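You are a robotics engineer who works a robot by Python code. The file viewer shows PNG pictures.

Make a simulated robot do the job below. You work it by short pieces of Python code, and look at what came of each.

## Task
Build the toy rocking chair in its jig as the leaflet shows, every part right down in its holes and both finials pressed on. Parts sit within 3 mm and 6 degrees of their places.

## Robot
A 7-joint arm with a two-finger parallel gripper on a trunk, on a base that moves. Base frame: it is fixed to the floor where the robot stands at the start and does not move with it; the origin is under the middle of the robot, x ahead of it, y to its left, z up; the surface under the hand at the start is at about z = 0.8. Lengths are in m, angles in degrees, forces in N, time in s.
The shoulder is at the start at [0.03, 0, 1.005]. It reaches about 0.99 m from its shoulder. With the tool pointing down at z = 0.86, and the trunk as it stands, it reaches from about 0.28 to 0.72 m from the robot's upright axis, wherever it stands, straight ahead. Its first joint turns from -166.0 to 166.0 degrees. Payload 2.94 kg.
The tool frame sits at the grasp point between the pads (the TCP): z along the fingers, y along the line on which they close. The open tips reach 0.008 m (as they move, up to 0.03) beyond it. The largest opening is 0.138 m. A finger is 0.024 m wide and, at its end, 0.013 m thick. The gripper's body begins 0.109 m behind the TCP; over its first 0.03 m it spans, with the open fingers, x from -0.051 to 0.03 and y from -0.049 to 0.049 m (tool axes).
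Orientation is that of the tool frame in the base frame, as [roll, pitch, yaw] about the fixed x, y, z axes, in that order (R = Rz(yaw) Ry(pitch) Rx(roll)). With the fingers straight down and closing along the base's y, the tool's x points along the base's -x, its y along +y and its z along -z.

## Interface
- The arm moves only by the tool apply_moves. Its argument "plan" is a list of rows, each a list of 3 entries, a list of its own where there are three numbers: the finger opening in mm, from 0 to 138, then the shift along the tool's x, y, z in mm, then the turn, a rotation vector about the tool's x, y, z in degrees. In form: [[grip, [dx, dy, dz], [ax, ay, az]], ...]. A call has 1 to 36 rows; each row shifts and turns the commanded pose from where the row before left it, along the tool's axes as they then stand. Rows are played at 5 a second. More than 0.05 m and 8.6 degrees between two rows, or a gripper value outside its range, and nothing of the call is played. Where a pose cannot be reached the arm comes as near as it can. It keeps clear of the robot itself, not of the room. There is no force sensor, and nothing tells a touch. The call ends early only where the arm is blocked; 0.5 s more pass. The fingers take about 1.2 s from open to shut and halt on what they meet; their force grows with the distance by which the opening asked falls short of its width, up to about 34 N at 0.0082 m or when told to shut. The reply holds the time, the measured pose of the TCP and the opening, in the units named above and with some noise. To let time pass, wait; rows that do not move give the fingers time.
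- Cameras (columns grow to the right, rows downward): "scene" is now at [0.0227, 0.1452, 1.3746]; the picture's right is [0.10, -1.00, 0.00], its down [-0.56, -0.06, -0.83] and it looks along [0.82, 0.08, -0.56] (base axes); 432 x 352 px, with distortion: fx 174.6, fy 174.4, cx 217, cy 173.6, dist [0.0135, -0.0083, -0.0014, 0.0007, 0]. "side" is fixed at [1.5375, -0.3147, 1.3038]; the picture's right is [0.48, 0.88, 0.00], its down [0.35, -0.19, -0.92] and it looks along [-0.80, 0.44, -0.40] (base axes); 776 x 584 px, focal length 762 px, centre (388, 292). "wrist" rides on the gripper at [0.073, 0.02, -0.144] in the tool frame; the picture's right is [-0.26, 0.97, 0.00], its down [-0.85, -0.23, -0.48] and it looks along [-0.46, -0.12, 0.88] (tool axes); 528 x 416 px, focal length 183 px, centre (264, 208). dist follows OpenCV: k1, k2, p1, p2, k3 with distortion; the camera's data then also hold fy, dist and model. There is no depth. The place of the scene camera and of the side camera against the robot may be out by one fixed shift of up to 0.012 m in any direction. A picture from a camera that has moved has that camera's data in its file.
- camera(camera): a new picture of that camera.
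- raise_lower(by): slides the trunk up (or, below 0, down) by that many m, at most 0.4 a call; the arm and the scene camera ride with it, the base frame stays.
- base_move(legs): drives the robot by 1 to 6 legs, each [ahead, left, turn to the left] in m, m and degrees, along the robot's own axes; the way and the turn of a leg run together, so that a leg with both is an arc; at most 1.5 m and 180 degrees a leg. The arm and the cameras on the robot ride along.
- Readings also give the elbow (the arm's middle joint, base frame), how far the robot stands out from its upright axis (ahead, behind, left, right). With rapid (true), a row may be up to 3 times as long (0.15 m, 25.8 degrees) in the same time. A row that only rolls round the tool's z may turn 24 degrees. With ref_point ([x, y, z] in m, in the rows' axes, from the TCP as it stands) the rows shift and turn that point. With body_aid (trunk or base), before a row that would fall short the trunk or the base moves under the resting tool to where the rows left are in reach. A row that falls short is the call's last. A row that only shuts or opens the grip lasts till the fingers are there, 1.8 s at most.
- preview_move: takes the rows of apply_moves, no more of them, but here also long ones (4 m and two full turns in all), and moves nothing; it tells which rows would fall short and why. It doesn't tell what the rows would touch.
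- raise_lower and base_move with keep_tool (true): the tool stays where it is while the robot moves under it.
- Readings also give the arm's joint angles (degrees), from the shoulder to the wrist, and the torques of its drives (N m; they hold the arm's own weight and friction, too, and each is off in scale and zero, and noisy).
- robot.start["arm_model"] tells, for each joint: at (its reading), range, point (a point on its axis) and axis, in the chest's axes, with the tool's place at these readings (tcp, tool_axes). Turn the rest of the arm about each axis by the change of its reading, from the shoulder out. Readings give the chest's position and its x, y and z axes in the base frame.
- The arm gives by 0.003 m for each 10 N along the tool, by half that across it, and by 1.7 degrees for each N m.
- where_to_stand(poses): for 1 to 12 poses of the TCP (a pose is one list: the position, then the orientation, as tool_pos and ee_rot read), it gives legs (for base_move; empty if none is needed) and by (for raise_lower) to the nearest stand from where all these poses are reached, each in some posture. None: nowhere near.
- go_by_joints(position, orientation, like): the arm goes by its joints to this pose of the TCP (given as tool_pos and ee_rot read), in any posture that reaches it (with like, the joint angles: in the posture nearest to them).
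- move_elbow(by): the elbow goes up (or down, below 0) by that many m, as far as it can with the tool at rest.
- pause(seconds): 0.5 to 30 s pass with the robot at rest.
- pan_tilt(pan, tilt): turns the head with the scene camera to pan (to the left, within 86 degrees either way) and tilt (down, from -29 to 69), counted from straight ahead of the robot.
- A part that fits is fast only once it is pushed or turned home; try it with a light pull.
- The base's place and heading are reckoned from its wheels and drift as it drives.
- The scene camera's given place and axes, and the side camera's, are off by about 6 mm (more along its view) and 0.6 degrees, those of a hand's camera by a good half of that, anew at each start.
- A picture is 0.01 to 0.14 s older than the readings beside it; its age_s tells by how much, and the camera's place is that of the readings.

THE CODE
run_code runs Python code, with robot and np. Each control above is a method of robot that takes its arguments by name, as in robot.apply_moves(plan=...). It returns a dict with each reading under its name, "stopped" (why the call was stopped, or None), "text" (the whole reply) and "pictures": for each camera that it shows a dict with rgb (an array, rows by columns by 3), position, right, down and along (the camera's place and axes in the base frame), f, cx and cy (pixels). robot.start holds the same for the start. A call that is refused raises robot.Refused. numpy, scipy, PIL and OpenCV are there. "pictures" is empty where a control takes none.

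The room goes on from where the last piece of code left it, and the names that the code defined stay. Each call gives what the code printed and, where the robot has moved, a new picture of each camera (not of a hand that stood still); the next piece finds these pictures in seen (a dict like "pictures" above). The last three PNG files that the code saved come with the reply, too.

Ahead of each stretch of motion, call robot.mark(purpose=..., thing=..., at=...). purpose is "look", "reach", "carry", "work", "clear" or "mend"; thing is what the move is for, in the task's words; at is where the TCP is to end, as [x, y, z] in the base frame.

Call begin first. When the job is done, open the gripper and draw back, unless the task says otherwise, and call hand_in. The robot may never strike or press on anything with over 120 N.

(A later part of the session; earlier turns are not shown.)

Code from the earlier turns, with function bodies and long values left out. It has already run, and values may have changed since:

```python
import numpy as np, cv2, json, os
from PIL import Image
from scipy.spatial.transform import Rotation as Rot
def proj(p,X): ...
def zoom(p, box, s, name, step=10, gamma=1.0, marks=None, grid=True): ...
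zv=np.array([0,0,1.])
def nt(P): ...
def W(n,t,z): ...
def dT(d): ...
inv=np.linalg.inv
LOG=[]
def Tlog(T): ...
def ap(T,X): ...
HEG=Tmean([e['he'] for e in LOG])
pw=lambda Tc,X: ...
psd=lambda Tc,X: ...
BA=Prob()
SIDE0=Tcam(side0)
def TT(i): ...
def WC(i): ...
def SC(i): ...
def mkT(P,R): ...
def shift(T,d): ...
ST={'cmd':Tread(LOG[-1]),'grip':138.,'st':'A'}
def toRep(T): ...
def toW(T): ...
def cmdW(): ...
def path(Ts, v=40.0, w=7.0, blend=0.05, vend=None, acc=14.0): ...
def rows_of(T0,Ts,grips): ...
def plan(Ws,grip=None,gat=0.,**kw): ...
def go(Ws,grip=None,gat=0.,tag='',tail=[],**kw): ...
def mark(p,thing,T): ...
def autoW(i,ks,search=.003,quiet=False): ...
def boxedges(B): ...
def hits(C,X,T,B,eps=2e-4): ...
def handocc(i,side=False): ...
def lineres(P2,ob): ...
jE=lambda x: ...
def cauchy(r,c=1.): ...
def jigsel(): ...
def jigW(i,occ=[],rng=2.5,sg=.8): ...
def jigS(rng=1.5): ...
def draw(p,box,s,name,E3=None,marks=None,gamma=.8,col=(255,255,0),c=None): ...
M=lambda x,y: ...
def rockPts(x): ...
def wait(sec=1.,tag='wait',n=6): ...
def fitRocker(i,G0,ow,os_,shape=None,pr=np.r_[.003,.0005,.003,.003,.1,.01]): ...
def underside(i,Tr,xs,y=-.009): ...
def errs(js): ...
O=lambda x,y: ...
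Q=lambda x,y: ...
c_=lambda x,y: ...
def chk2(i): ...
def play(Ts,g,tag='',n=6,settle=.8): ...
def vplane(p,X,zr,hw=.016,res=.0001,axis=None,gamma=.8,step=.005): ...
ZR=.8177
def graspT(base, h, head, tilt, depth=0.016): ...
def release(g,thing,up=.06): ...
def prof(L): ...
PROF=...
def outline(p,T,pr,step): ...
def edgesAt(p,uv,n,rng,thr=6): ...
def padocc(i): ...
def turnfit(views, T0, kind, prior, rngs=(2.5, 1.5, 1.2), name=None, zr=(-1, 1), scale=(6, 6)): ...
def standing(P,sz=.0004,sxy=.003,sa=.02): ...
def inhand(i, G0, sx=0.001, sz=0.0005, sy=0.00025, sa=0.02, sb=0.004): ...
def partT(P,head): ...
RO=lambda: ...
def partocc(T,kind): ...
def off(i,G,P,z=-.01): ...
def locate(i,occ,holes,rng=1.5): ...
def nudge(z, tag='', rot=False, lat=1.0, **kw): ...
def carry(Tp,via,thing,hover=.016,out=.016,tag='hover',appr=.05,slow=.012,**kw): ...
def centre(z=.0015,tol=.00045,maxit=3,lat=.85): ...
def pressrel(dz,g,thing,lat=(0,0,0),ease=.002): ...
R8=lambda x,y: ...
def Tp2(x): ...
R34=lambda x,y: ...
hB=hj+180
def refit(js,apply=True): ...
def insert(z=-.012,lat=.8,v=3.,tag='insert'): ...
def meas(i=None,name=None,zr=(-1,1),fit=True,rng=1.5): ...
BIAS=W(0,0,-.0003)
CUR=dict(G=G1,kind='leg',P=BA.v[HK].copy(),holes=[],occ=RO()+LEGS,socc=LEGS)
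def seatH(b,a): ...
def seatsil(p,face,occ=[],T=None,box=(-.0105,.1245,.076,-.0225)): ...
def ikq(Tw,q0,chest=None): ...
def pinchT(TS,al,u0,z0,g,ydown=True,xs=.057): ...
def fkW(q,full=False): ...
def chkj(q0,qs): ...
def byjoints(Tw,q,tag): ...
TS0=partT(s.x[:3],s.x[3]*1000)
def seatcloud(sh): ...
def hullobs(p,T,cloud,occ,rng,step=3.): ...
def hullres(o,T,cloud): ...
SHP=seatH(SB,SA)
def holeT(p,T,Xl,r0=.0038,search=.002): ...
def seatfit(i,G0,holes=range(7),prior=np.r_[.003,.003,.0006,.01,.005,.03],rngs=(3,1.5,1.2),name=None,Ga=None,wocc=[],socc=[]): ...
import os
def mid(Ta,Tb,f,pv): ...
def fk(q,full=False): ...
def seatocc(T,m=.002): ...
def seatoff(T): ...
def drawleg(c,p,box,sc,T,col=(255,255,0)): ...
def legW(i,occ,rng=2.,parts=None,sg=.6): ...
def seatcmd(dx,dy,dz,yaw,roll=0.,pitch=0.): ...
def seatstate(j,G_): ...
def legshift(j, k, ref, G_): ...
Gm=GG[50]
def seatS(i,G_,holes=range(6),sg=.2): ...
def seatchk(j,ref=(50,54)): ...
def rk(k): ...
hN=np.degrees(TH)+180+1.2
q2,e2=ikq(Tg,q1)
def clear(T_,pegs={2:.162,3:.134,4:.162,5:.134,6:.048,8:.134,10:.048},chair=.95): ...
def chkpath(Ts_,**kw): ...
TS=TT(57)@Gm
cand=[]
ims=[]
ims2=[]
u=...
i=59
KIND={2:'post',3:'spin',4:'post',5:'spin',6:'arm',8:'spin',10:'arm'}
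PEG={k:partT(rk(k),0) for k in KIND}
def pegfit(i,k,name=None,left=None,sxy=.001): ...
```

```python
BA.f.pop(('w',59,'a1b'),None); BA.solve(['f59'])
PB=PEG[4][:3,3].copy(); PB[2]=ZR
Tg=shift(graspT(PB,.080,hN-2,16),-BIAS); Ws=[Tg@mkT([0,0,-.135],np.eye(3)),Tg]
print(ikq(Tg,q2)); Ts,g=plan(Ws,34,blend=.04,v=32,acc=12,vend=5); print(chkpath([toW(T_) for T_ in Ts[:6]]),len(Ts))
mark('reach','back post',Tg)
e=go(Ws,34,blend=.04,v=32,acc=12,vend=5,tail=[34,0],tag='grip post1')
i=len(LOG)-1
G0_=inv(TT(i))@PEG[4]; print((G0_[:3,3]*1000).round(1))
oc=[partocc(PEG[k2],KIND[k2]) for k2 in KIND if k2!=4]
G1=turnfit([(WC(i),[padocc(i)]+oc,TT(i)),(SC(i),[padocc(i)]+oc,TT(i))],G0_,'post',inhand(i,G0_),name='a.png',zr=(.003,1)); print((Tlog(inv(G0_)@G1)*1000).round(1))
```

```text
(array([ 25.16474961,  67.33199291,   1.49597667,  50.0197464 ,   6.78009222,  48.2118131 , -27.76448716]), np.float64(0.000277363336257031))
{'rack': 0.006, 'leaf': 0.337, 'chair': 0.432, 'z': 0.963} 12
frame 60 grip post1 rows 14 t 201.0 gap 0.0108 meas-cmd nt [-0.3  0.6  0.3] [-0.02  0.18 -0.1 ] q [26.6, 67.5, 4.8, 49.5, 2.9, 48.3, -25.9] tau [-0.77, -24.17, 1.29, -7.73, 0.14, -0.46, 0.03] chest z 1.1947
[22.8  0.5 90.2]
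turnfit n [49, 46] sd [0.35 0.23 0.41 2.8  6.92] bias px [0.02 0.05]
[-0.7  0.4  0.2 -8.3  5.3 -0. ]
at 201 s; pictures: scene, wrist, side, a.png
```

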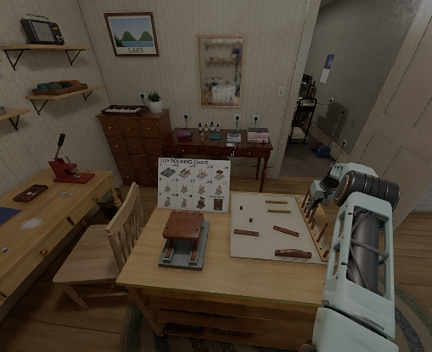

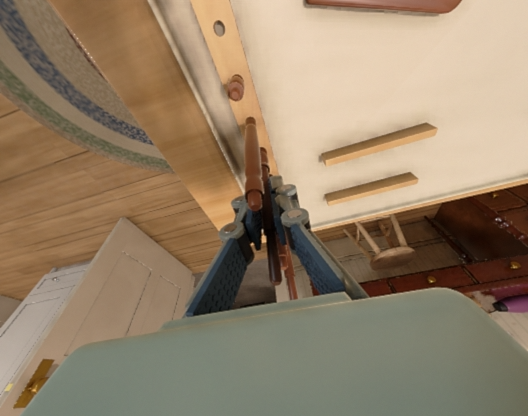

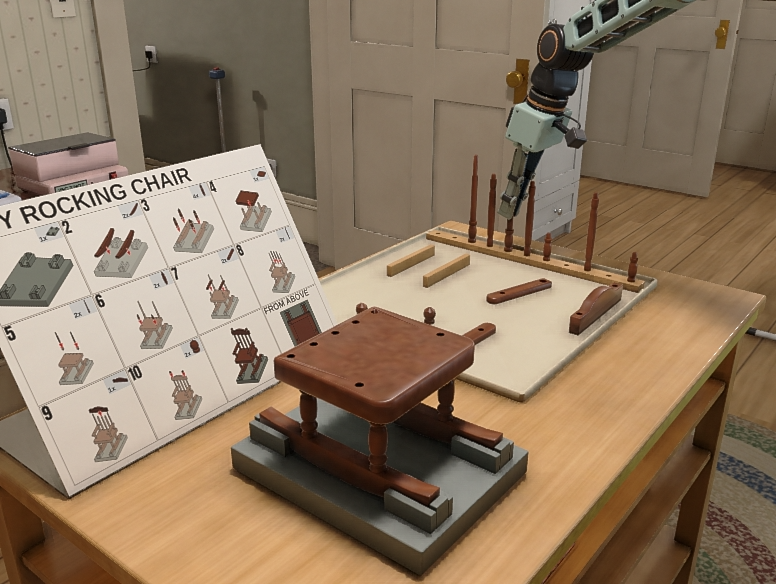

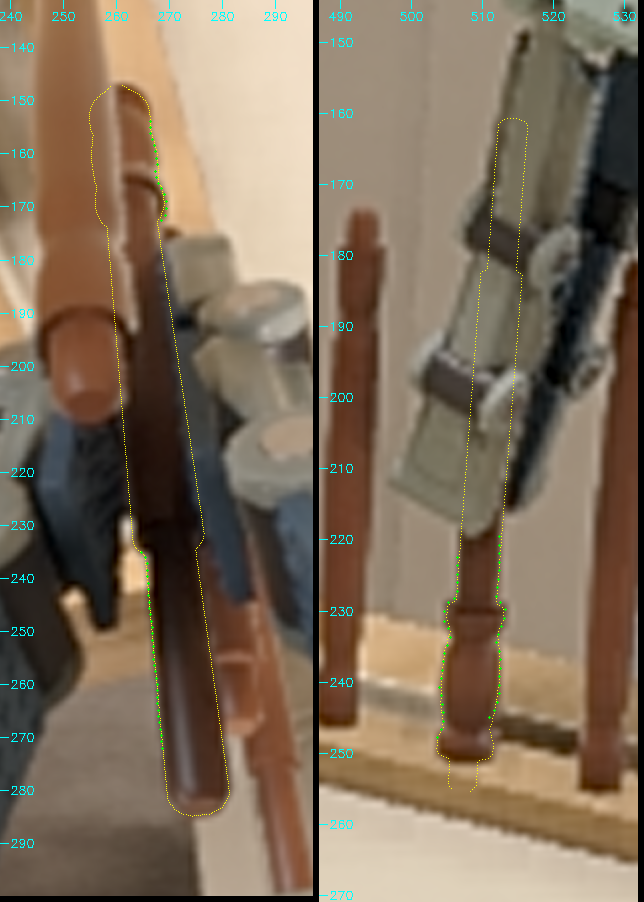

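```python
TSb=TS.copy()
BA.var('seat',np.zeros(6)); BA.add('seatp',['seat'],lambda x:x/np.r_[.002,.002,.0007,.003,.003,.01])
BA.var('sh',np.r_[SHP[0,0],SHP[1,1]]); BA.add('shp',['sh'],lambda x:(x-[.0868,.0638])/.0004)
def shp(x): return np.array([[x[0],-x[1],0],[x[0],x[1],0]]+[[0,x[1]*k/2,0] for k in (-2,-1,0,1,2)])
def TSn(): return TSb@dT(BA.v['seat'])
def SH(k): return ap(TSn(),shp(BA.v['sh'])[k])
def seatSide(i,ks,sg=.15):
    U=[];K=[]
    for k in ks:
        h=holeT(SC(i),TSn(),shp(BA.v['sh'])[k],search=.002)
        if h and h['rms']<.25: U.append(h['uv']); K.append(k)
    U=np.array(U); BA.add('seatS',['side','seat','sh'],lambda d,x,s:(psd(SIDE0@dT(d),ap(TSb@dT(x),shp(s)[K]))-U).ravel()/sg); return K
def seatW(i,occ,ks=range(7),search=.003,quiet=False):
    p=WC(i); U=[];K=[];S_=[]; a_=np.linspace(0,2*np.pi,12,endpoint=False)
    for k in ks:
        Xl=shp(BA.v['sh'])[k]; ring=ap(TSn(),Xl+np.stack([np.cos(a_),np.sin(a_),0*a_],-1)*.0055); u=proj(p,ring)
        if u.min()<4 or u[:,0].max()>523 or u[:,1].max()>411 or any(hits(p['position'],ring,*o).any() for o in occ): continue
        h=holeT(p,TSn(),Xl,search=search)
        if h and h['rms']<.4 and h['n']>24:
            U.append(h['uv']); K.append(k); S_.append(.15+.5*h['rms'])
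            if not quiet: print('  hole',k,((h['X']-Xl)*1000).round(1)[:2],'d',round(h['r']*2000,1),round(h['rms'],2))
    if K:
        U=np.array(U); S_=np.array(S_)[:,None]; Tr=LOG[i]['T']
        BA.add(('sw',i),[LOG[i]['st'],'f%d'%i,'he','seat','sh'],lambda s,f,h,x,sh_:((pw(dT(s)@Tr@dT(f)@HEG@dT(h),ap(TSb@dT(x),shp(sh_)[K]))-U)/S_).ravel())
    return K
print(seatSide(59,range(6))); BA.solve(['seat']); print((BA.v['seat']*1000).round(2))
Tp=partT(SH(2),0); Rz_=Rot.from_euler('z',hB+8-(hN-2),degrees=True).as_matrix()
Tpart=mkT(SH(2),Rz_@PEG[4][:3,:3]); a_=Tpart[:3,2]; Tpart[:3,:3]=Rot.from_rotvec(np.cross(a_,zv)).as_matrix()@Tpart[:3,:3]
Tp=Tpart@inv(G1); print(ikq(Tp,q2)[0].round(0))
Tc0=cmdW(); via=[shift(Tc0,W(.004,-.002,.05)),shift(mid(Tc0,Tp,.3,np.zeros(3)),[0,0,.13])]
e=carry(Tp,via,'back post',hover=.016,blend=[.02,.12,.04])
LEFT={k:v for k,v in KIND.items() if k!=4}
```

```text
[0, 1, 2, 3, 4, 5]
[ 0.24 -0.51  0.16  0.52 -0.47 -1.28]
[-42.  45.  -1.  72. -10.  51.  38.]
frame 61 hover rows 30 t 208.2 gap 0.0108 meas-cmd nt [0.4 0.4 0.1] [ 0.03 -0.02 -0.09] q [-39.8, 43.6, 1.9, 70.6, -12.3, 53.3, 39.2] tau [-0.66, -21.28, 0.21, -7.73, -0.27, -0.38, -0.01] chest z 1.1947
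at 208 s; pictures: scene, wrist, side
```

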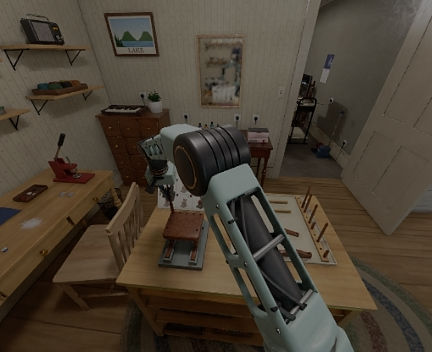

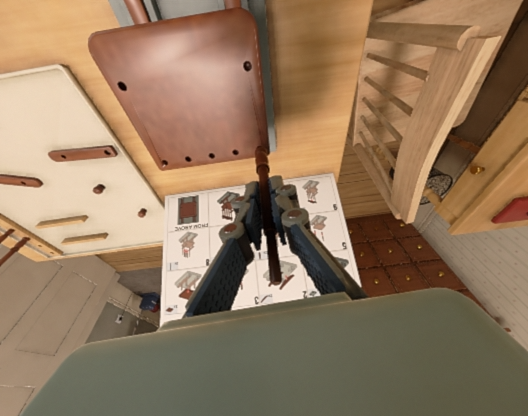

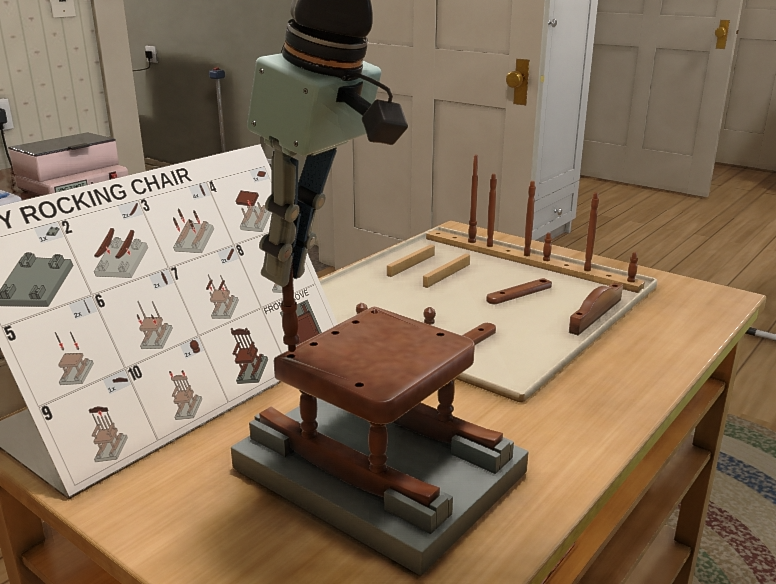

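```python
ONS=[]  # (T,kind) of the parts standing on the seat
def meas2(i=None,name=None,zr=(-1,1),rng=2.5,solve=(),ks=range(7)):
    i=len(LOG)-1 if i is None else i; c=CUR; c.setdefault('G0',c['G'].copy())
    oc=[partocc(T_,k_) for T_,k_ in ONS]+c.get('occ',[])
    for it in range(2):
        K=seatW(i,[handocc(i),partocc(TT(i)@c['G'],c['kind'])]+oc,ks,search=.003 if it==0 else .001,quiet=it==0); BA.solve(['f%d'%i]+list(solve))
    print('f',(BA.v['f%d'%i]*1000).round(1),K)
    c['P']=SH(c['k']); so=(TSn(),[((-.02,-.08,-.03),(.13,.08,0.0005))])
    G=turnfit([(WC(i),[padocc(i),so]+oc,TT(i)),(SC(i),[padocc(i),so]+oc,TT(i))],c['G'],c['kind'],inhand(i,c['G0'],sx=c.get('sx',.001),sa=.015,sz=.0005,sy=.0003),name=name,zr=zr)
    print('slip',(Tlog(inv(c['G0'])@G)*1000).round(1)); c['G']=G
    off(i,G,c['P']); T=TT(i)@G; c['d']=ap(T,[0,0,-.01])-c['P']; c['T']=T
CUR=dict(G=G1,kind='post',k=2)
meas2(name='a.png',solve=['seat','sh']); print((BA.v['seat']*1000).round(2),BA.v['sh'])
```

```text
hole 0 [-0.1  0. ] d 8.0 0.03
  hole 1 [-0.  0.] d 7.5 0.05
  hole 3 [-0.   0.1] d 7.1 0.11
  hole 4 [-0. -0.] d 7.0 0.05
  hole 5 [0.1 0. ] d 7.1 0.05
  hole 6 [ 0.1 -0.2] d 7.0 0.06
f [ 0.4  0.6 -0.8  0.2  0.2 -0. ] [0, 1, 3, 4, 5, 6]
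turnfit n [78, 103] sd [0.19 0.09 0.25 1.1  3.62] bias px [0.2  0.24]
slip [ 0.2  0.3 -0.1  4.2 -4.7  0. ]
tip-hole nt mm [ 2.92 -1.13  8.08] axis deg [-0.34 -0.21]
[-1.2   1.07 -0.92  0.62 -0.49 -1.52] [0.08700897 0.06397469]
at 208 s; pictures: a.png
```

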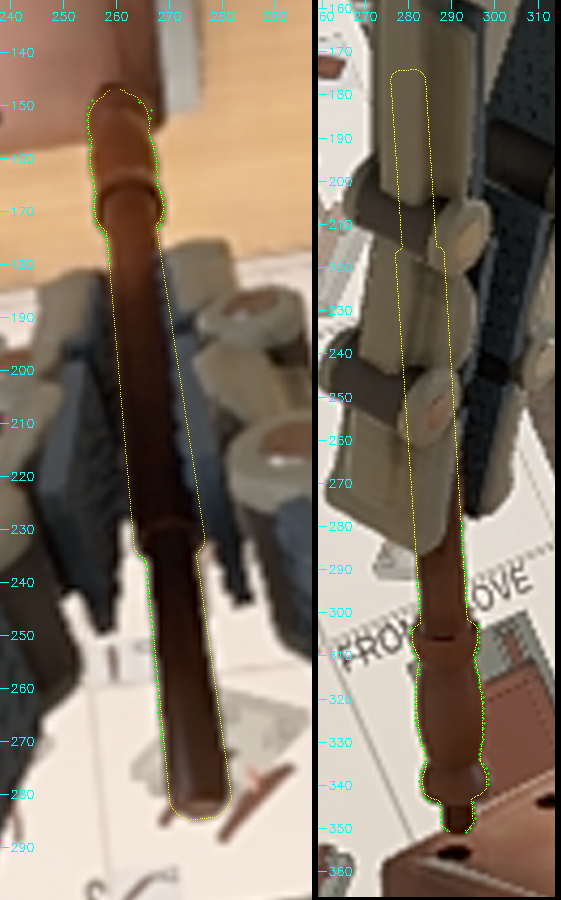

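```python
def partobs(p,Tw,kind,occ,rng,zr):
    X,n=outline(p,Tw,PROF[kind],1.2); Xb=ap(inv(Tw),X); ok=(Xb[:,2]>zr[0])&(Xb[:,2]<zr[1])
    for To,B in occ: ok&=~hits(p['position'],X,To,B)
    uv=proj(p,X); oo,k2,gm=edgesAt(p,uv,n,rng); ok&=k2&(uv.min(1)>3)&(uv[:,0]<p['rgb'].shape[1]-4)&(uv[:,1]<p['rgb'].shape[0]-4)
    return Xb[ok],(uv+oo[:,None]*n)[ok],n[ok],np.clip(gm[ok]/35,.3,1)
def drawfit(views,kind,name,extra=None):
    ims=[]
    for p,Tw,uv in views:
        X,_=outline(p,Tw,PROF[kind],.4); u=proj(p,X); lo=u.min(0)-16; hi=u.max(0)+16; sc=min(14,900/(hi[1]-lo[1]),700/(hi[0]-lo[0])); box=[int(v) for v in (*lo,*hi)]
        c=zoom(p,box,sc,None,gamma=.75)
        if extra is not None: u=np.vstack([u,proj(p,extra)])
        for q_ in u: cv2.circle(c,tuple(int(v) for v in (q_-box[:2])*sc),0,(255,255,0),-1)
        for q_ in uv: cv2.circle(c,tuple(int(v) for v in (q_-box[:2])*sc),1,(0,255,0),-1)
        ims.append(c)
    Hm=max(c.shape[0] for c in ims); Image.fromarray(np.hstack([np.pad(c,((0,Hm-c.shape[0]),(0,6),(0,0))) for c in ims])).save(name)
def meas3(i=None,name=None,zr=(-1,1),solve=('seat','sh'),ks=range(7),quiet=True):
    i=len(LOG)-1 if i is None else i; c=CUR; c.setdefault('G0',c['G'].copy()); kind=c['kind']
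    oc=[partocc(T_,k_) for T_,k_ in ONS]+c.get('occ',[]); gk='g%d'%i; Gb=c['G'].copy(); BA.var(gk,np.zeros(7)); BA.v[gk]=np.zeros(7); Tr=LOG[i]['T']; st=LOG[i]['st']
    Gof=lambda g:Gb@dT(np.r_[g[:5],0]); pri=inhand(i,c['G0'],sx=c.get('sx',.001),sa=.015,sz=.0005,sy=.0003)
    BA.add(('gp',i),[gk],lambda g:np.r_[pri(Gof(g)),(g[5:]*1000-.15)/.2])
    for it,rng in enumerate((2.5,1.5,1.2)):
        G=Gof(BA.v[gk])
        K=seatW(i,[handocc(i),partocc(TT(i)@G,kind)]+oc,ks,search=.003 if it==0 else .001,quiet=quiet or it<2)
        if it==0: BA.solve(['f%d'%i])
        so=(TSn(),[((-.02,-.08,-.03),(.13,.08,0.0005))])
        ow=partobs(WC(i),TT(i)@G,kind,[padocc(i),so]+oc,rng,zr); os_=partobs(SC(i),TT(i)@G,kind,[padocc(i),so]+oc,rng,zr)
        BA.add(('gw',i),['he',gk],lambda h,g,o=ow:cauchy(np.sum((pw(HEG@dT(h),ap(Gof(g),o[0]))-o[1])*o[2],1)+g[5]*1000,.4)*o[3]/.7)
        BA.add(('gs',i),['side',st,'f%d'%i,gk],lambda d,s,f,g,o=os_:cauchy(np.sum((psd(SIDE0@dT(d),ap(dT(s)@Tr@dT(f)@Gof(g),o[0]))-o[1])*o[2],1)+g[6]*1000,.4)*o[3]/.7)
        BA.solve(['f%d'%i,gk]+list(solve))
    G=Gof(BA.v[gk]); c['G']=G; c['P']=SH(c['k'])
    print('f',(BA.v['f%d'%i]*1000).round(1),K,'n',len(ow[0]),len(os_[0]),'slip',(Tlog(inv(c['G0'])@G)*1000).round(1),'seat',(BA.v['seat']*1000).round(1),(BA.v['sh']*1000).round(2))
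    off(i,G,c['P']); T=TT(i)@G; c['d']=ap(T,[0,0,-.01])-c['P']; c['T']=T
    if name:
        a_=np.linspace(0,2*np.pi,40); drawfit([(WC(i),T,ow[1]),(SC(i),T,os_[1])],kind,name,c['P']+np.stack([np.cos(a_),np.sin(a_),0*a_],-1)*.0039)
CUR=dict(G=G1,kind='post',k=2); meas3(name='a.png',quiet=False)
print(BA.worst()); print(np.round(BA.res('seatS') if callable(BA.res) else 0,1))
```

```text
hole 0 [-0.1  0.1] d 8.0 0.03
  hole 1 [-0.  0.] d 7.5 0.05
  hole 3 [-0.   0.1] d 7.1 0.11
  hole 4 [ 0. -0.] d 7.0 0.05
  hole 5 [0.1 0. ] d 7.1 0.05
  hole 6 [ 0.1 -0.2] d 7.0 0.06
f [ 0.4  0.6 -0.7  0.4  0.3 -0.1] [0, 1, 3, 4, 5, 6] n 78 103 slip [ 0.2  0.2 -0.   3.9 -3.6 -0. ] seat [-1.2  1.  -0.9  0.6 -0.5 -1.5] [86.99 63.96]
tip-hole nt mm [ 2.89 -1.13  8.05] axis deg [-0.28 -0.22]
[(4.0, 'pad0'), (3.4, ('st', 2, 'tips')), (3.1, 'jigS'), (2.9, 'f51'), (2.6, ('w', 30, 'hRb')), (2.5, ('s', 'hLb')), (2.5, 'f56'), (2.4, 'f53')]
[-0.2 -0.3 -0.6  0.2  0.4 -0.   0.3  0.   0.1 -0.   0.1  0.1]
at 208 s; pictures: a.png
```

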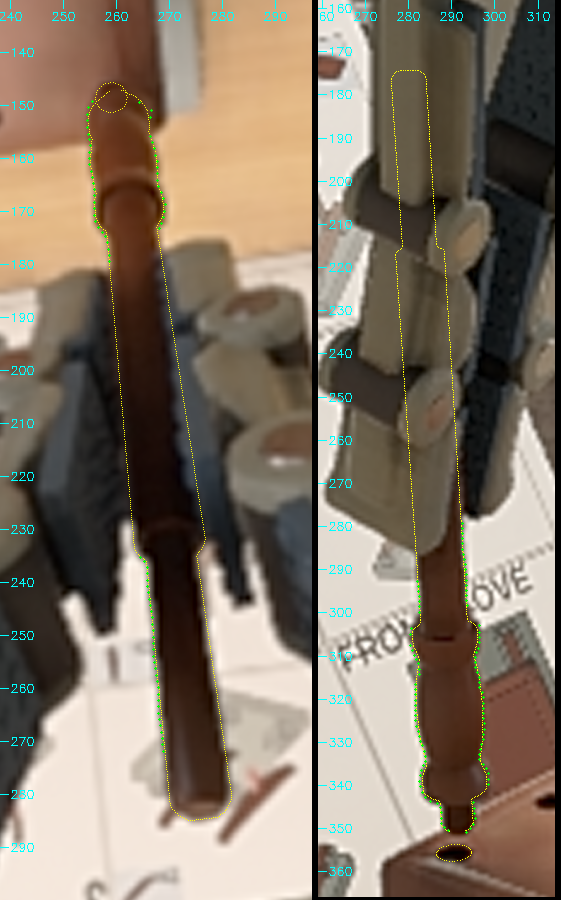

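```python
e=nudge(.002,'post1 low'); meas3(name='a.png')
```

```text
frame 62 post1 low rows 3 t 209.8 gap 0.0108 meas-cmd nt [ 0.3 -0.2  0.8] [-0.01  0.03 -0.02] q [-39.5, 44.2, 1.9, 70.7, -12.3, 52.7, 39.0] tau [-0.72, -20.96, 0.53, -7.76, -0.26, -0.41, 0.05] chest z 1.1947
f [ 0.9 -0.5 -0.2  0.5  0.5  0.6] [0, 1, 3, 4, 5, 6] n 77 103 slip [ 0.2  0.3  0.1  4.1 -3.3  0. ] seat [-1.2  1.  -0.9  0.5 -0.6 -1.4] [87.01 63.96]
tip-hole nt mm [0.01 0.52 2.26] axis deg [-0.23 -0.2 ]
at 210 s; pictures: scene, wrist, side, a.png
```

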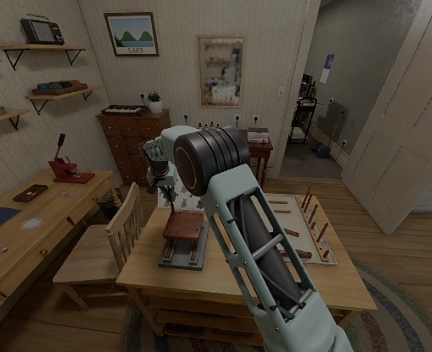

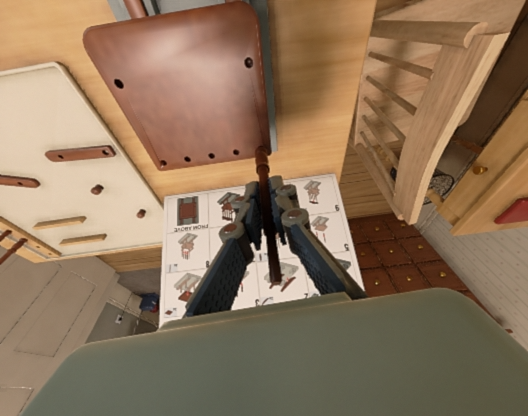

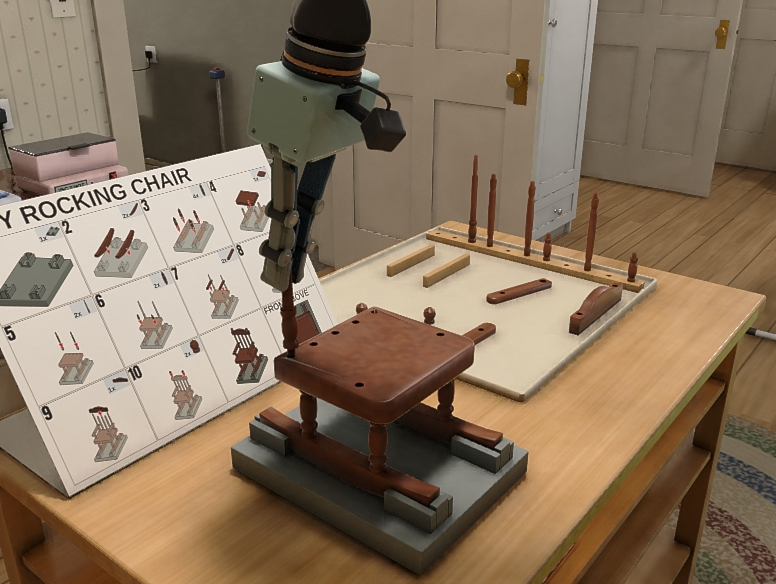

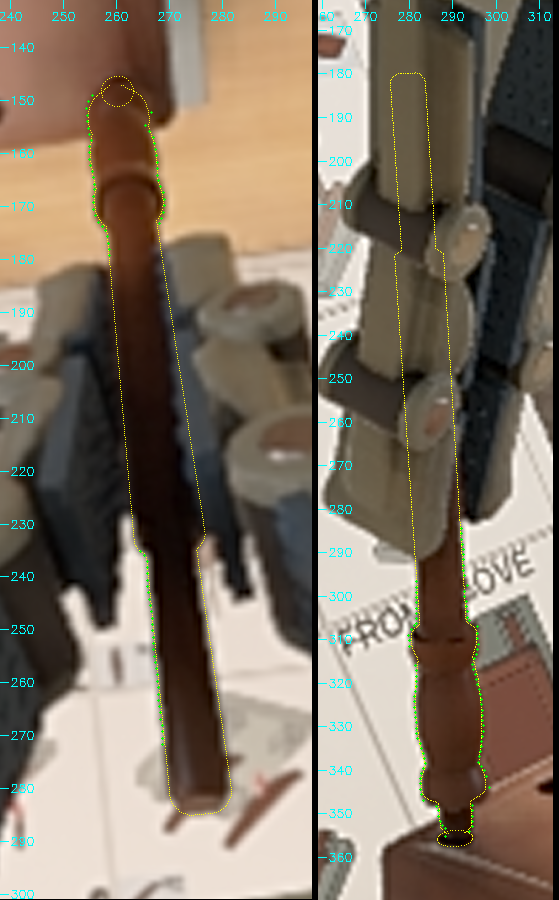

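```python
mark('work','back post',shift(cmdW(),[0,0,-.013]))
e=insert(); meas3(name='a.png',zr=(.001,1),solve=())
```

```text
frame 63 insert rows 7 t 212.2 gap 0.0108 meas-cmd nt [0.9 1.1 3.6] [-0.02  0.24 -0.07] q [-39.6, 44.9, 1.7, 71.4, -12.5, 51.1, 39.4] tau [-0.84, -17.84, 0.45, -5.54, -0.07, -0.18, 0.02] chest z 1.1947
f [ 0.6  0.3 -0.2 -0.2  0.1 -0.1] [0, 1, 3, 4, 5, 6] n 69 86 slip [-0.3  0.1  0.2  3.4 -3.3 -0. ] seat [-1.2  1.  -0.9  0.5 -0.6 -1.4] [87.01 63.96]
tip-hole nt mm [-0.66  0.43 -9.11] axis deg [ 0.  -0.1]
at 212 s; pictures: scene, wrist, side, a.png
```

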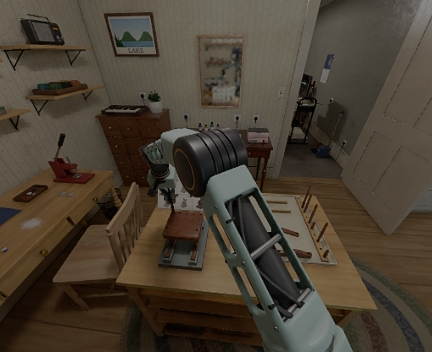

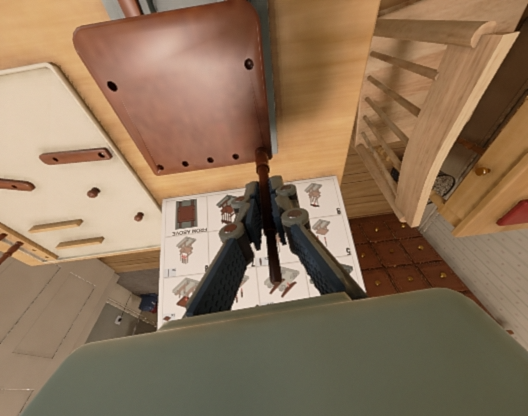

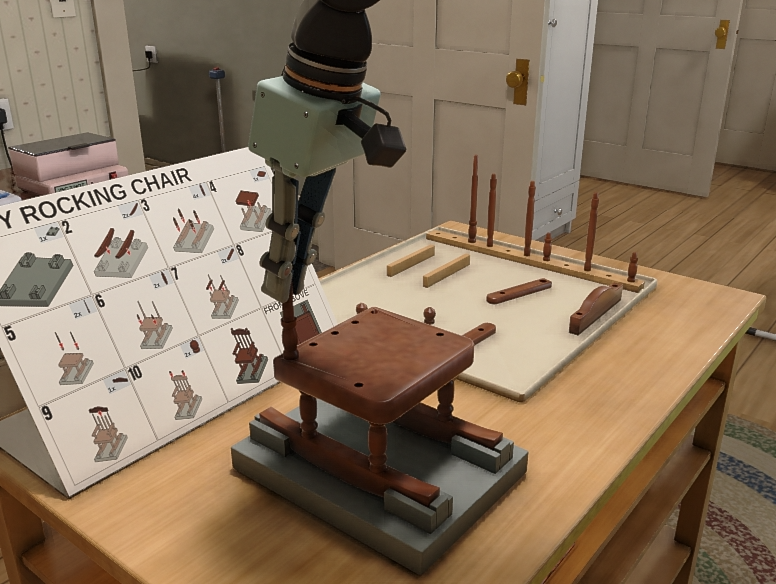

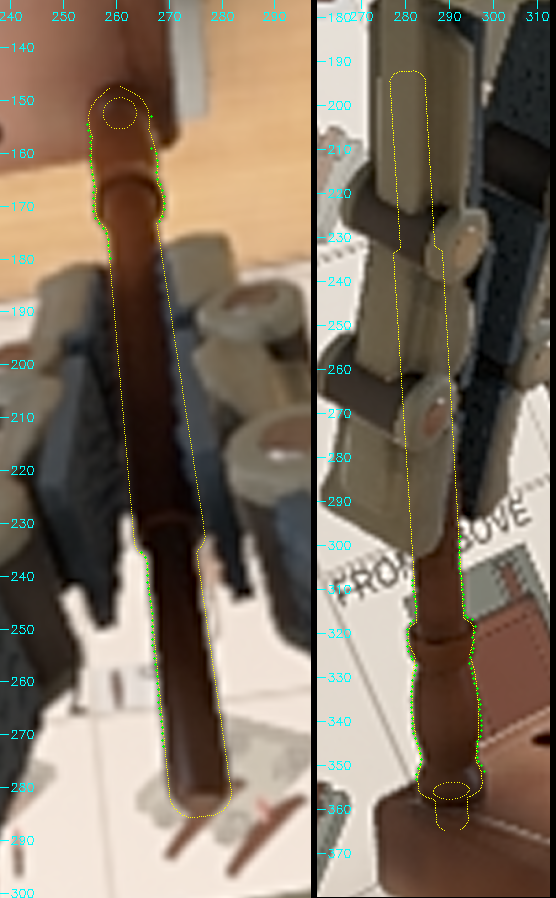

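```python
ONS.append((partT(SH(2),0),'post'))
def letgo(thing,g=34,ease=.003,lat=(0,0,0)):
    mark('clear',thing,shift(cmdW(),[0,0,.1])); Tn=shift(ST['cmd'],np.array([0,0,ease])+lat); robot.apply_moves(plan=rows_of(ST['cmd'],[Tn,Tn],[ST['grip'],g])); ST['cmd']=Tn; ST['grip']=g
def run(Ws,marks=(),grip=None,gat=0.,tail=[],tag='',**kw):
    # one flowing path; marks: list of (path parameter, purpose, thing, T) -> the call is split there
    Ts,u=path([ST['cmd']]+[toRep(T_) for T_ in Ws],**kw); g=[grip if (grip is not None and uu>=gat) else ST['grip'] for uu in u]
    for gg in tail: Ts.append(Ts[-1]); g.append(gg)
    return Ts,g
PB=rk(2); Tg=shift(graspT(PB,.105,hN-3,28.5),-BIAS); print(ikq(Tg,q2))
Tc0=shift(cmdW(),[0,0,.003]); Tw1=Tc0@mkT([0,0,-.125],np.eye(3)); Tw2=Tg@mkT([0,0,-.12],np.eye(3))
letgo('back post')
e=go([Tw1],tag='post1 clear',v=36,acc=10,vend=30)
T1_=turnfit([(WC(64),[handocc(64)],np.eye(4)),(SC(64),[handocc(64,True)],np.eye(4))],ONS[0][0],'post',standing(SH(2),sz=.002,sxy=.001),name='a.png',zr=(.001,1)); print((nt(T1_[:3,3]-SH(2))*1000).round(1),np.degrees(nt(T1_[:3,2])[:2]).round(2))
```

```text
(array([ 24.49257755,  71.28165815,   2.88706048,  41.73185629,  11.77793085,  41.08303457, -29.44119496]), np.float64(0.0004780708472909844))
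frame 64 post1 clear rows 6 t 215.4 gap 0.0337 meas-cmd nt [-0.4  1.7 -1.6] [-0.04  0.12 -0.08] q [-40.8, 34.1, 2.4, 70.1, -11.5, 63.2, 38.7] tau [-0.43, -19.46, 0.36, -7.98, -0.31, -0.43, 0.06] chest z 1.1947
turnfit n [102, 270] sd [0.28 0.11 0.26 0.98 2.43] bias px [-0.07  0.21]
[ 0.8 -0.5  1.2] [0.09 0.04]
at 215 s; pictures: scene, wrist, side, a.png
```

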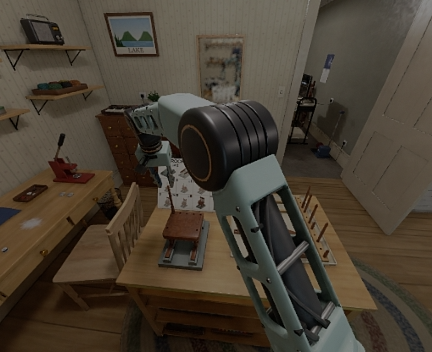

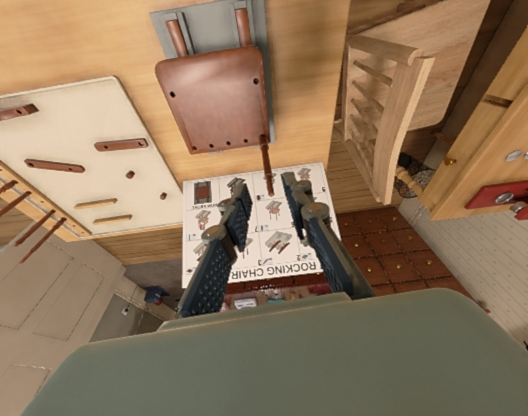

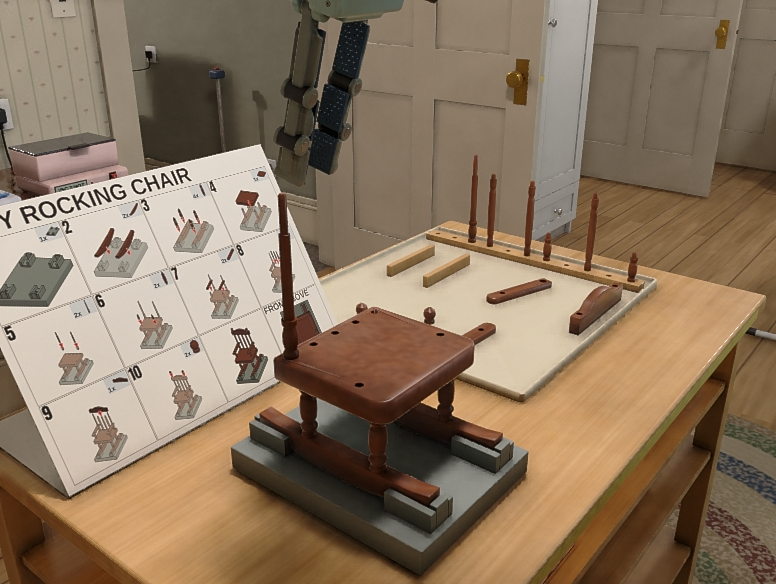

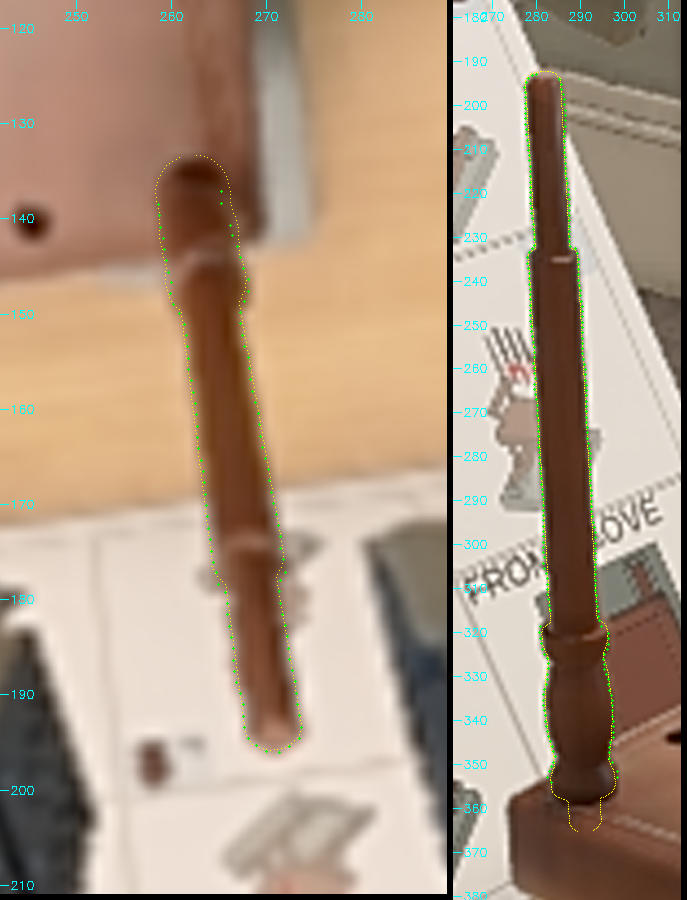

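```python
Ws=[shift(Tw2,[0,0,.02]),Tg@mkT([0,0,-.07],np.eye(3)),Tg]
Ts,g=plan(Ws,blend=[.06,.03],v=42,acc=16,vend=6); PG={2:.162,3:.134,5:.134,6:.048,8:.134,10:.048}
print([chkpath([toW(T_)],pegs=PG)['rack'] for T_ in Ts])
mark('reach','back post',Tg)
e=go(Ws,blend=[.06,.03],v=42,acc=16,vend=6,tail=[34,0],tag='grip post2')
def gripfit(k,name='a.png'):
    i=len(LOG)-1; G0_=inv(TT(i))@partT(rk(k),0); print('G0',(G0_[:3,3]*1000).round(1))
    oc=[partocc(PEG[k2],KIND[k2]) for k2 in LEFT if k2!=k]
    G_=turnfit([(WC(i),[padocc(i)]+oc,TT(i)),(SC(i),[padocc(i)]+oc,TT(i))],G0_,KIND[k],inhand(i,G0_),name=name,zr=(.003,1)); print((Tlog(inv(G0_)@G_)*1000).round(1)); return G_
G1=gripfit(2)
```

```text
[0.659, 0.635, 0.595, 0.555, 0.516, 0.476, 0.438, 0.399, 0.361, 0.321, 0.281, 0.242, 0.204, 0.167, 0.134, 0.106, 0.087, 0.073, 0.044, 0.015, 0.003, 0.005, 0.0, 0.005, 0.006]
frame 65 grip post2 rows 27 t 222.6 gap 0.0108 meas-cmd nt [ 0.4  1.3 -1.3] [ 0.07  0.1  -0.12] q [25.6, 71.2, 5.8, 42.0, 8.2, 40.7, -28.0] tau [-0.55, -25.46, 1.62, -8.11, 0.21, -0.81, 0.07] chest z 1.1947
G0 [ 49.6   1.5 104.5]
turnfit n [46, 70] sd [0.38 0.25 0.36 3.01 5.87] bias px [0.24 0.08]
[-1.1  1.2  0.2 -2.3  1.5 -0. ]
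at 223 s; pictures: scene, wrist, side, a.png
```

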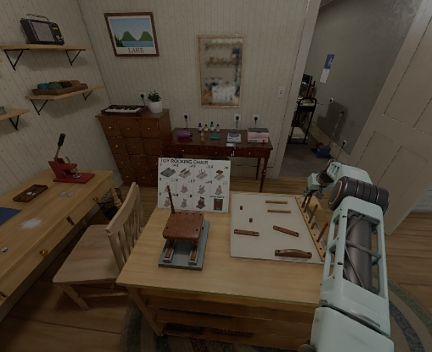

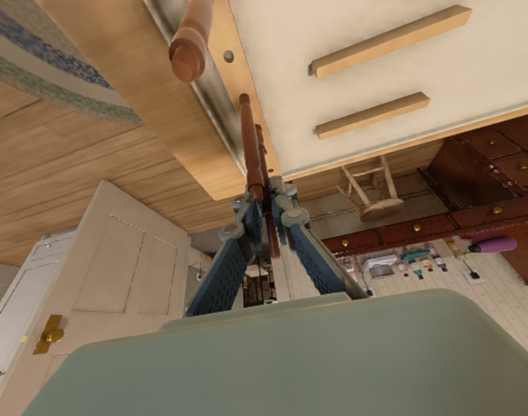

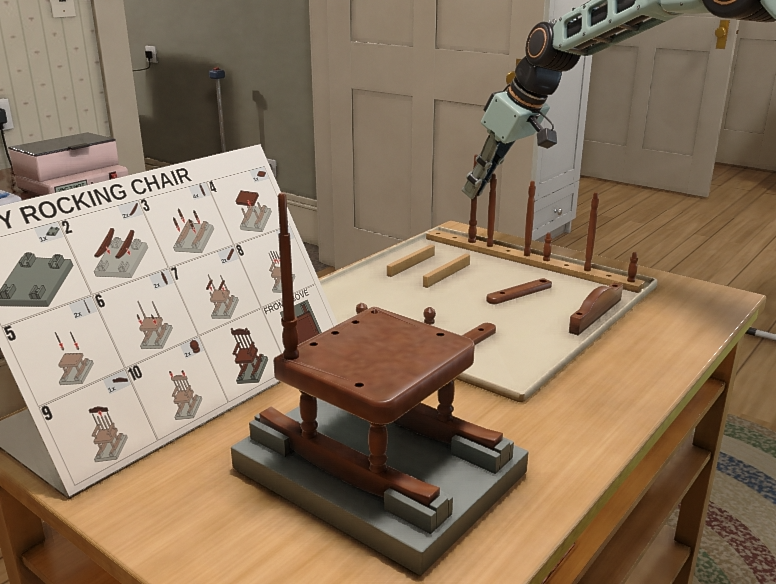

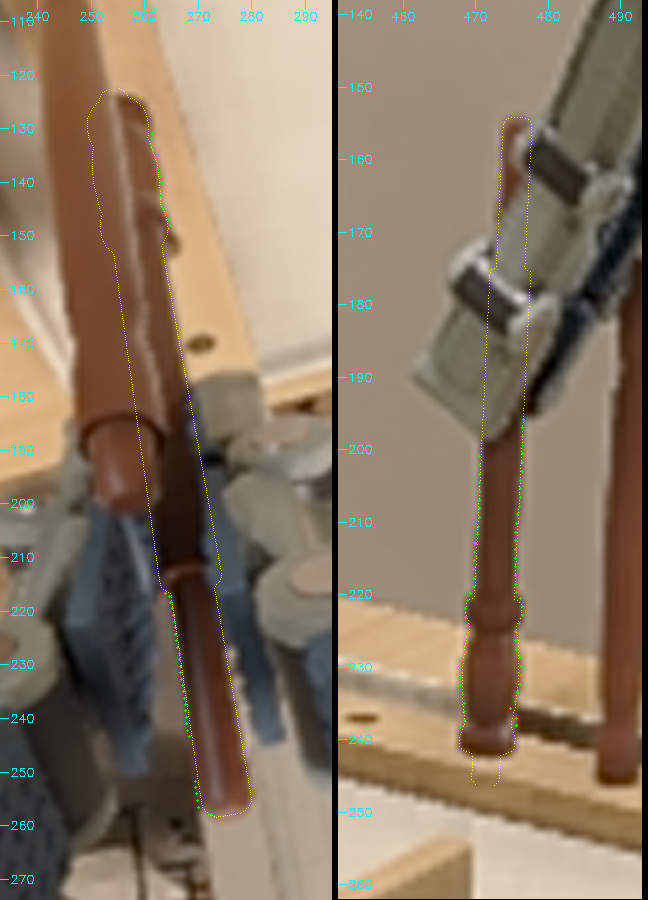

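```python
def upright(T,P,rz):
    R_=Rot.from_euler('z',rz,degrees=True).as_matrix()@T[:3,:3]; R_=Rot.from_rotvec(np.cross(R_[:,2],zv)).as_matrix()@R_; return mkT(P,R_)
def rawerr(j): return toW(LOG[j]['T'])[:3,3]-toW(LOG[j]['cmd'])[:3,3]
def fcorr(j): return TT(j)[:3,3]-toW(LOG[j]['T'])[:3,3]
print([(nt(rawerr(j))*1000).round(1) for j in range(60,66)],[(nt(fcorr(j))*1000).round(1) for j in (61,62,63)])
BIAS=(rawerr(64)+rawerr(65))/2+(fcorr(61)+fcorr(62))/2
Tpart=upright(TT(65)@G1,SH(6),hB+5-(hN-3)); Tp=Tpart@inv(G1); print(ikq(Tp,q2)[0].round(0))
Tc0=cmdW(); via=[shift(Tc0,W(.003,-.002,.05)),shift(mid(Tc0,Tp,.3,np.zeros(3)),[0,0,.13])]
e=carry(Tp,via,'back post',hover=.015,blend=[.02,.12,.04])
LEFT.pop(2); CUR=dict(G=G1,kind='post',k=6); meas3(name='a.png')
```

```text
[array([-0.4,  0.6,  0.3]), array([0.4, 0.4, 0.1]), array([ 0.3, -0.1,  0.8]), array([0.8, 1.2, 3.6]), array([-0.5,  1.7, -1.6]), array([ 0.3,  1.3, -1.3])] [array([ 0.7, -0.5,  0.6]), array([ 0.8,  0.6, -0. ]), array([ 0.7, -0.2,  0. ])]
[-38.  27.  -5. 104. -25.  26.  49.]
frame 66 hover rows 28 t 229.6 gap 0.0108 meas-cmd nt [ 0.3 -0.4 -0.5] [-0.23  0.17 -0.  ] q [-42.1, 25.6, -10.5, 102.8, -18.7, 27.7, 43.2] tau [-0.5, -16.14, -0.65, -7.5, -0.3, -0.69, 0.05] chest z 1.1947
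f [ 0.4  0.4 -0.3 -0.1  0.3  0.1] [1, 3, 4, 5] n 124 138 slip [ 0.1 -0.1  0.   0.3  0.1 -0. ] seat [-1.2  1.  -0.9  0.4 -0.7 -1.4] [87.   63.98]
tip-hole nt mm [-0.03 -2.9   5.71] axis deg [0.14 0.22]
at 230 s; pictures: scene, wrist, side, a.png
```

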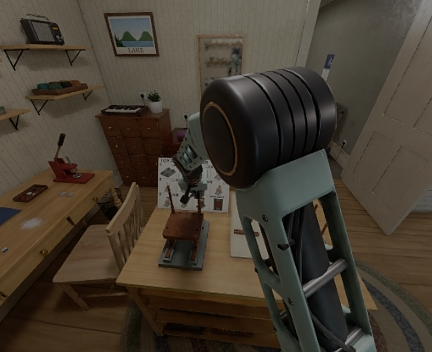

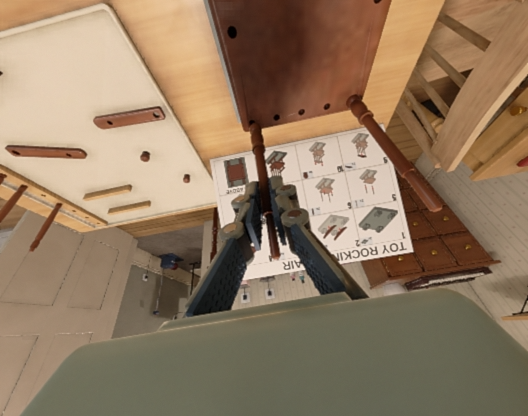

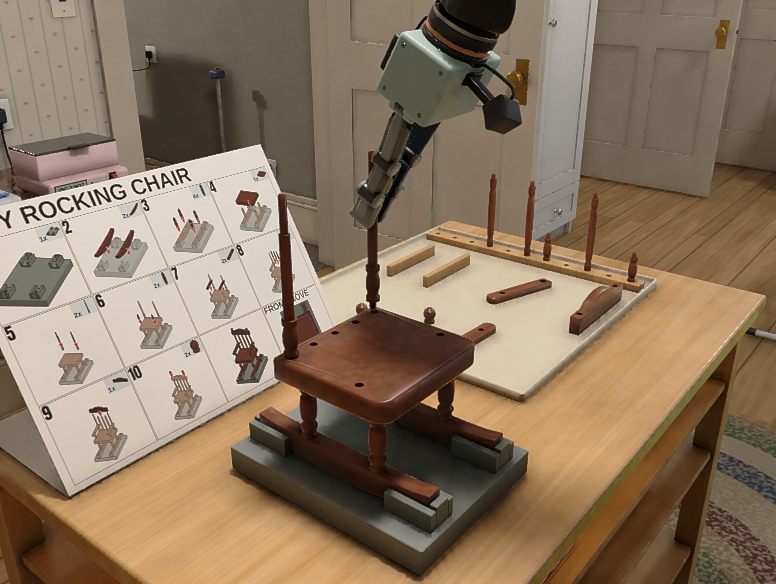

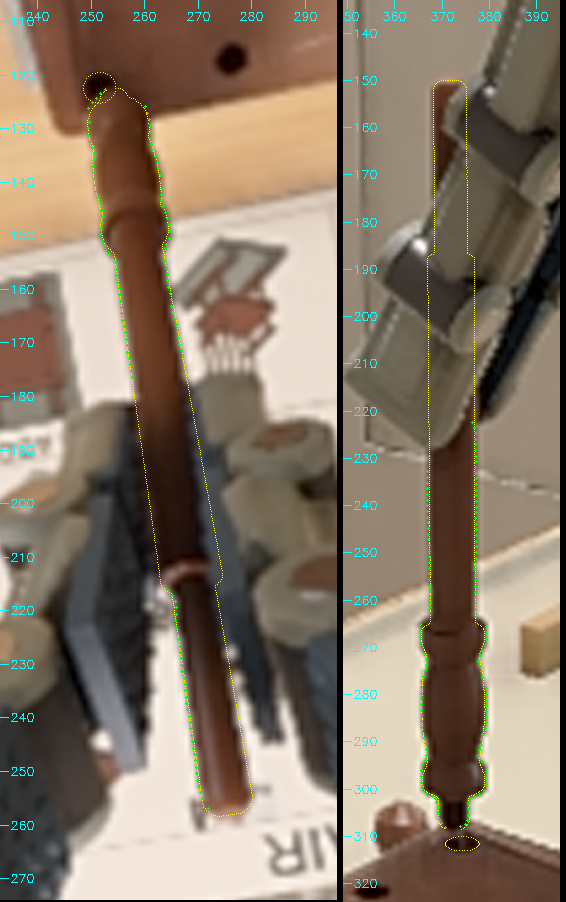

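```python
BIAS=W(.0009,0,0)
e=nudge(.002,'post2 low'); meas3(name='a.png')
```

```text
frame 67 post2 low rows 3 t 231.4 gap 0.0108 meas-cmd nt [-0.5  0.   0. ] [-0.27  0.19 -0.03] q [-41.7, 25.6, -10.6, 103.4, -18.7, 27.0, 43.0] tau [-0.58, -16.22, -1.06, -6.99, -0.31, -0.68, 0.06] chest z 1.1947
f [ 0.9 -0.3 -0.4 -0.   0.5 -0.4] [1, 3, 4, 5] n 117 136 slip [ 0.1 -0.2  0.2 -1.   1.5  0. ] seat [-1.2  1.  -0.9  0.4 -0.8 -1.4] [87.   63.98]
tip-hole nt mm [-0.53  0.92  2.54] axis deg [0.25 0.29]
at 231 s; pictures: scene, wrist, side, a.png
```

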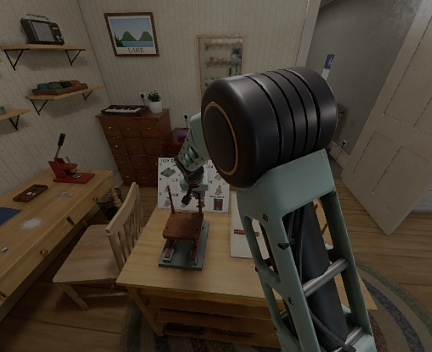

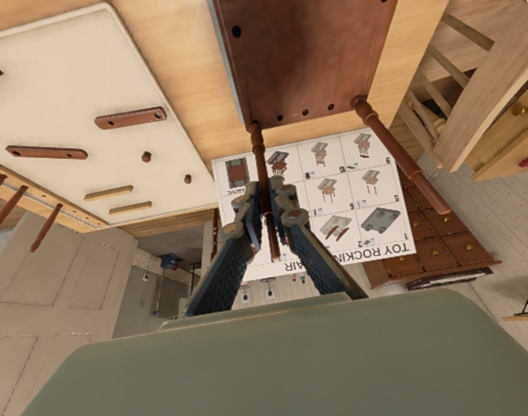

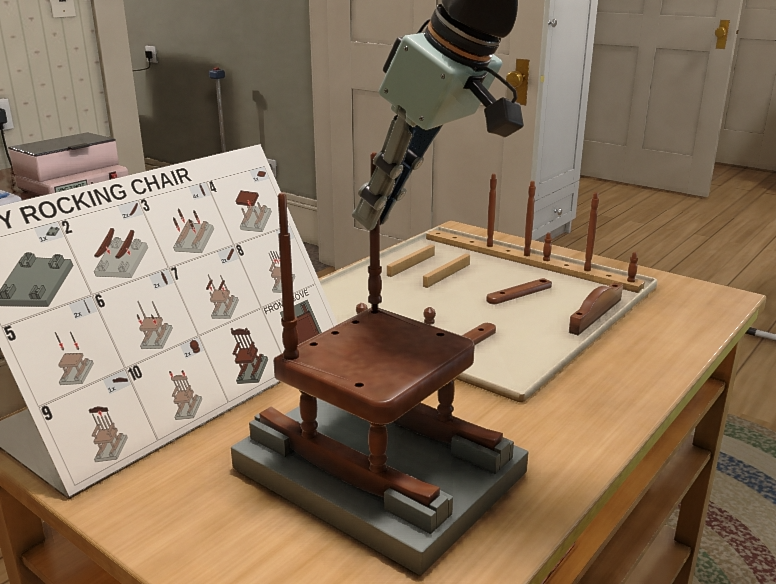

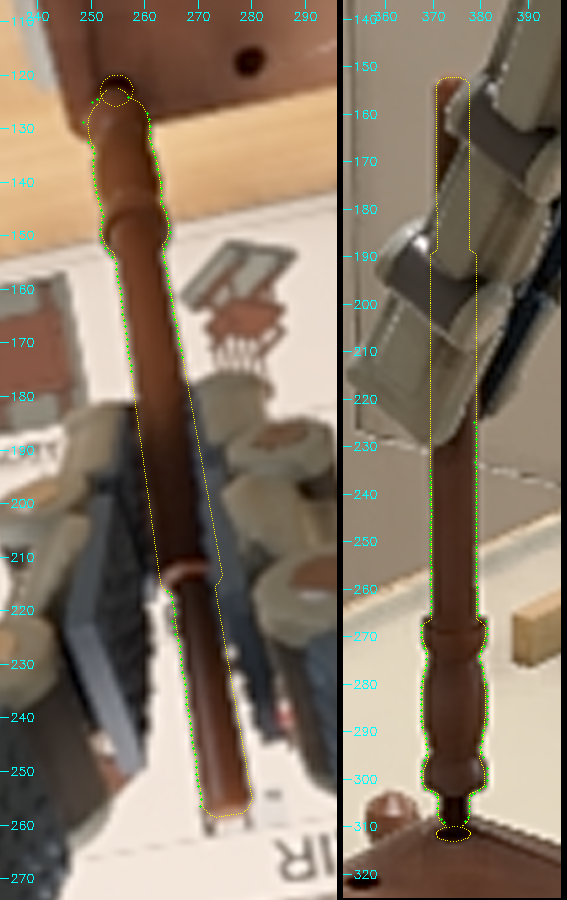

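```python
mark('work','back post',shift(cmdW(),[0,0,-.013]))
e=insert(lat=.9); meas3(name='a.png',zr=(.001,1),solve=())
```

```text
frame 68 insert rows 7 t 233.9 gap 0.0108 meas-cmd nt [ 0.6 -0.1  2.1] [-0.28  0.46  0.09] q [-42.6, 26.7, -11.4, 104.3, -19.4, 24.9, 44.2] tau [-1.0, -13.79, -0.37, -5.55, -0.05, -0.32, 0.12] chest z 1.1947
f [ 0.6 -0.2 -0.6  0.3  0.4 -0.3] [1, 3, 4, 5] n 110 117 slip [-0.  -0.1  0.3  0.1 -0.1  0. ] seat [-1.2  1.  -0.9  0.4 -0.8 -1.4] [87.   63.98]
tip-hole nt mm [ 0.25 -0.02 -9.39] axis deg [0.41 0.28]
at 234 s; pictures: scene, wrist, side, a.png
```

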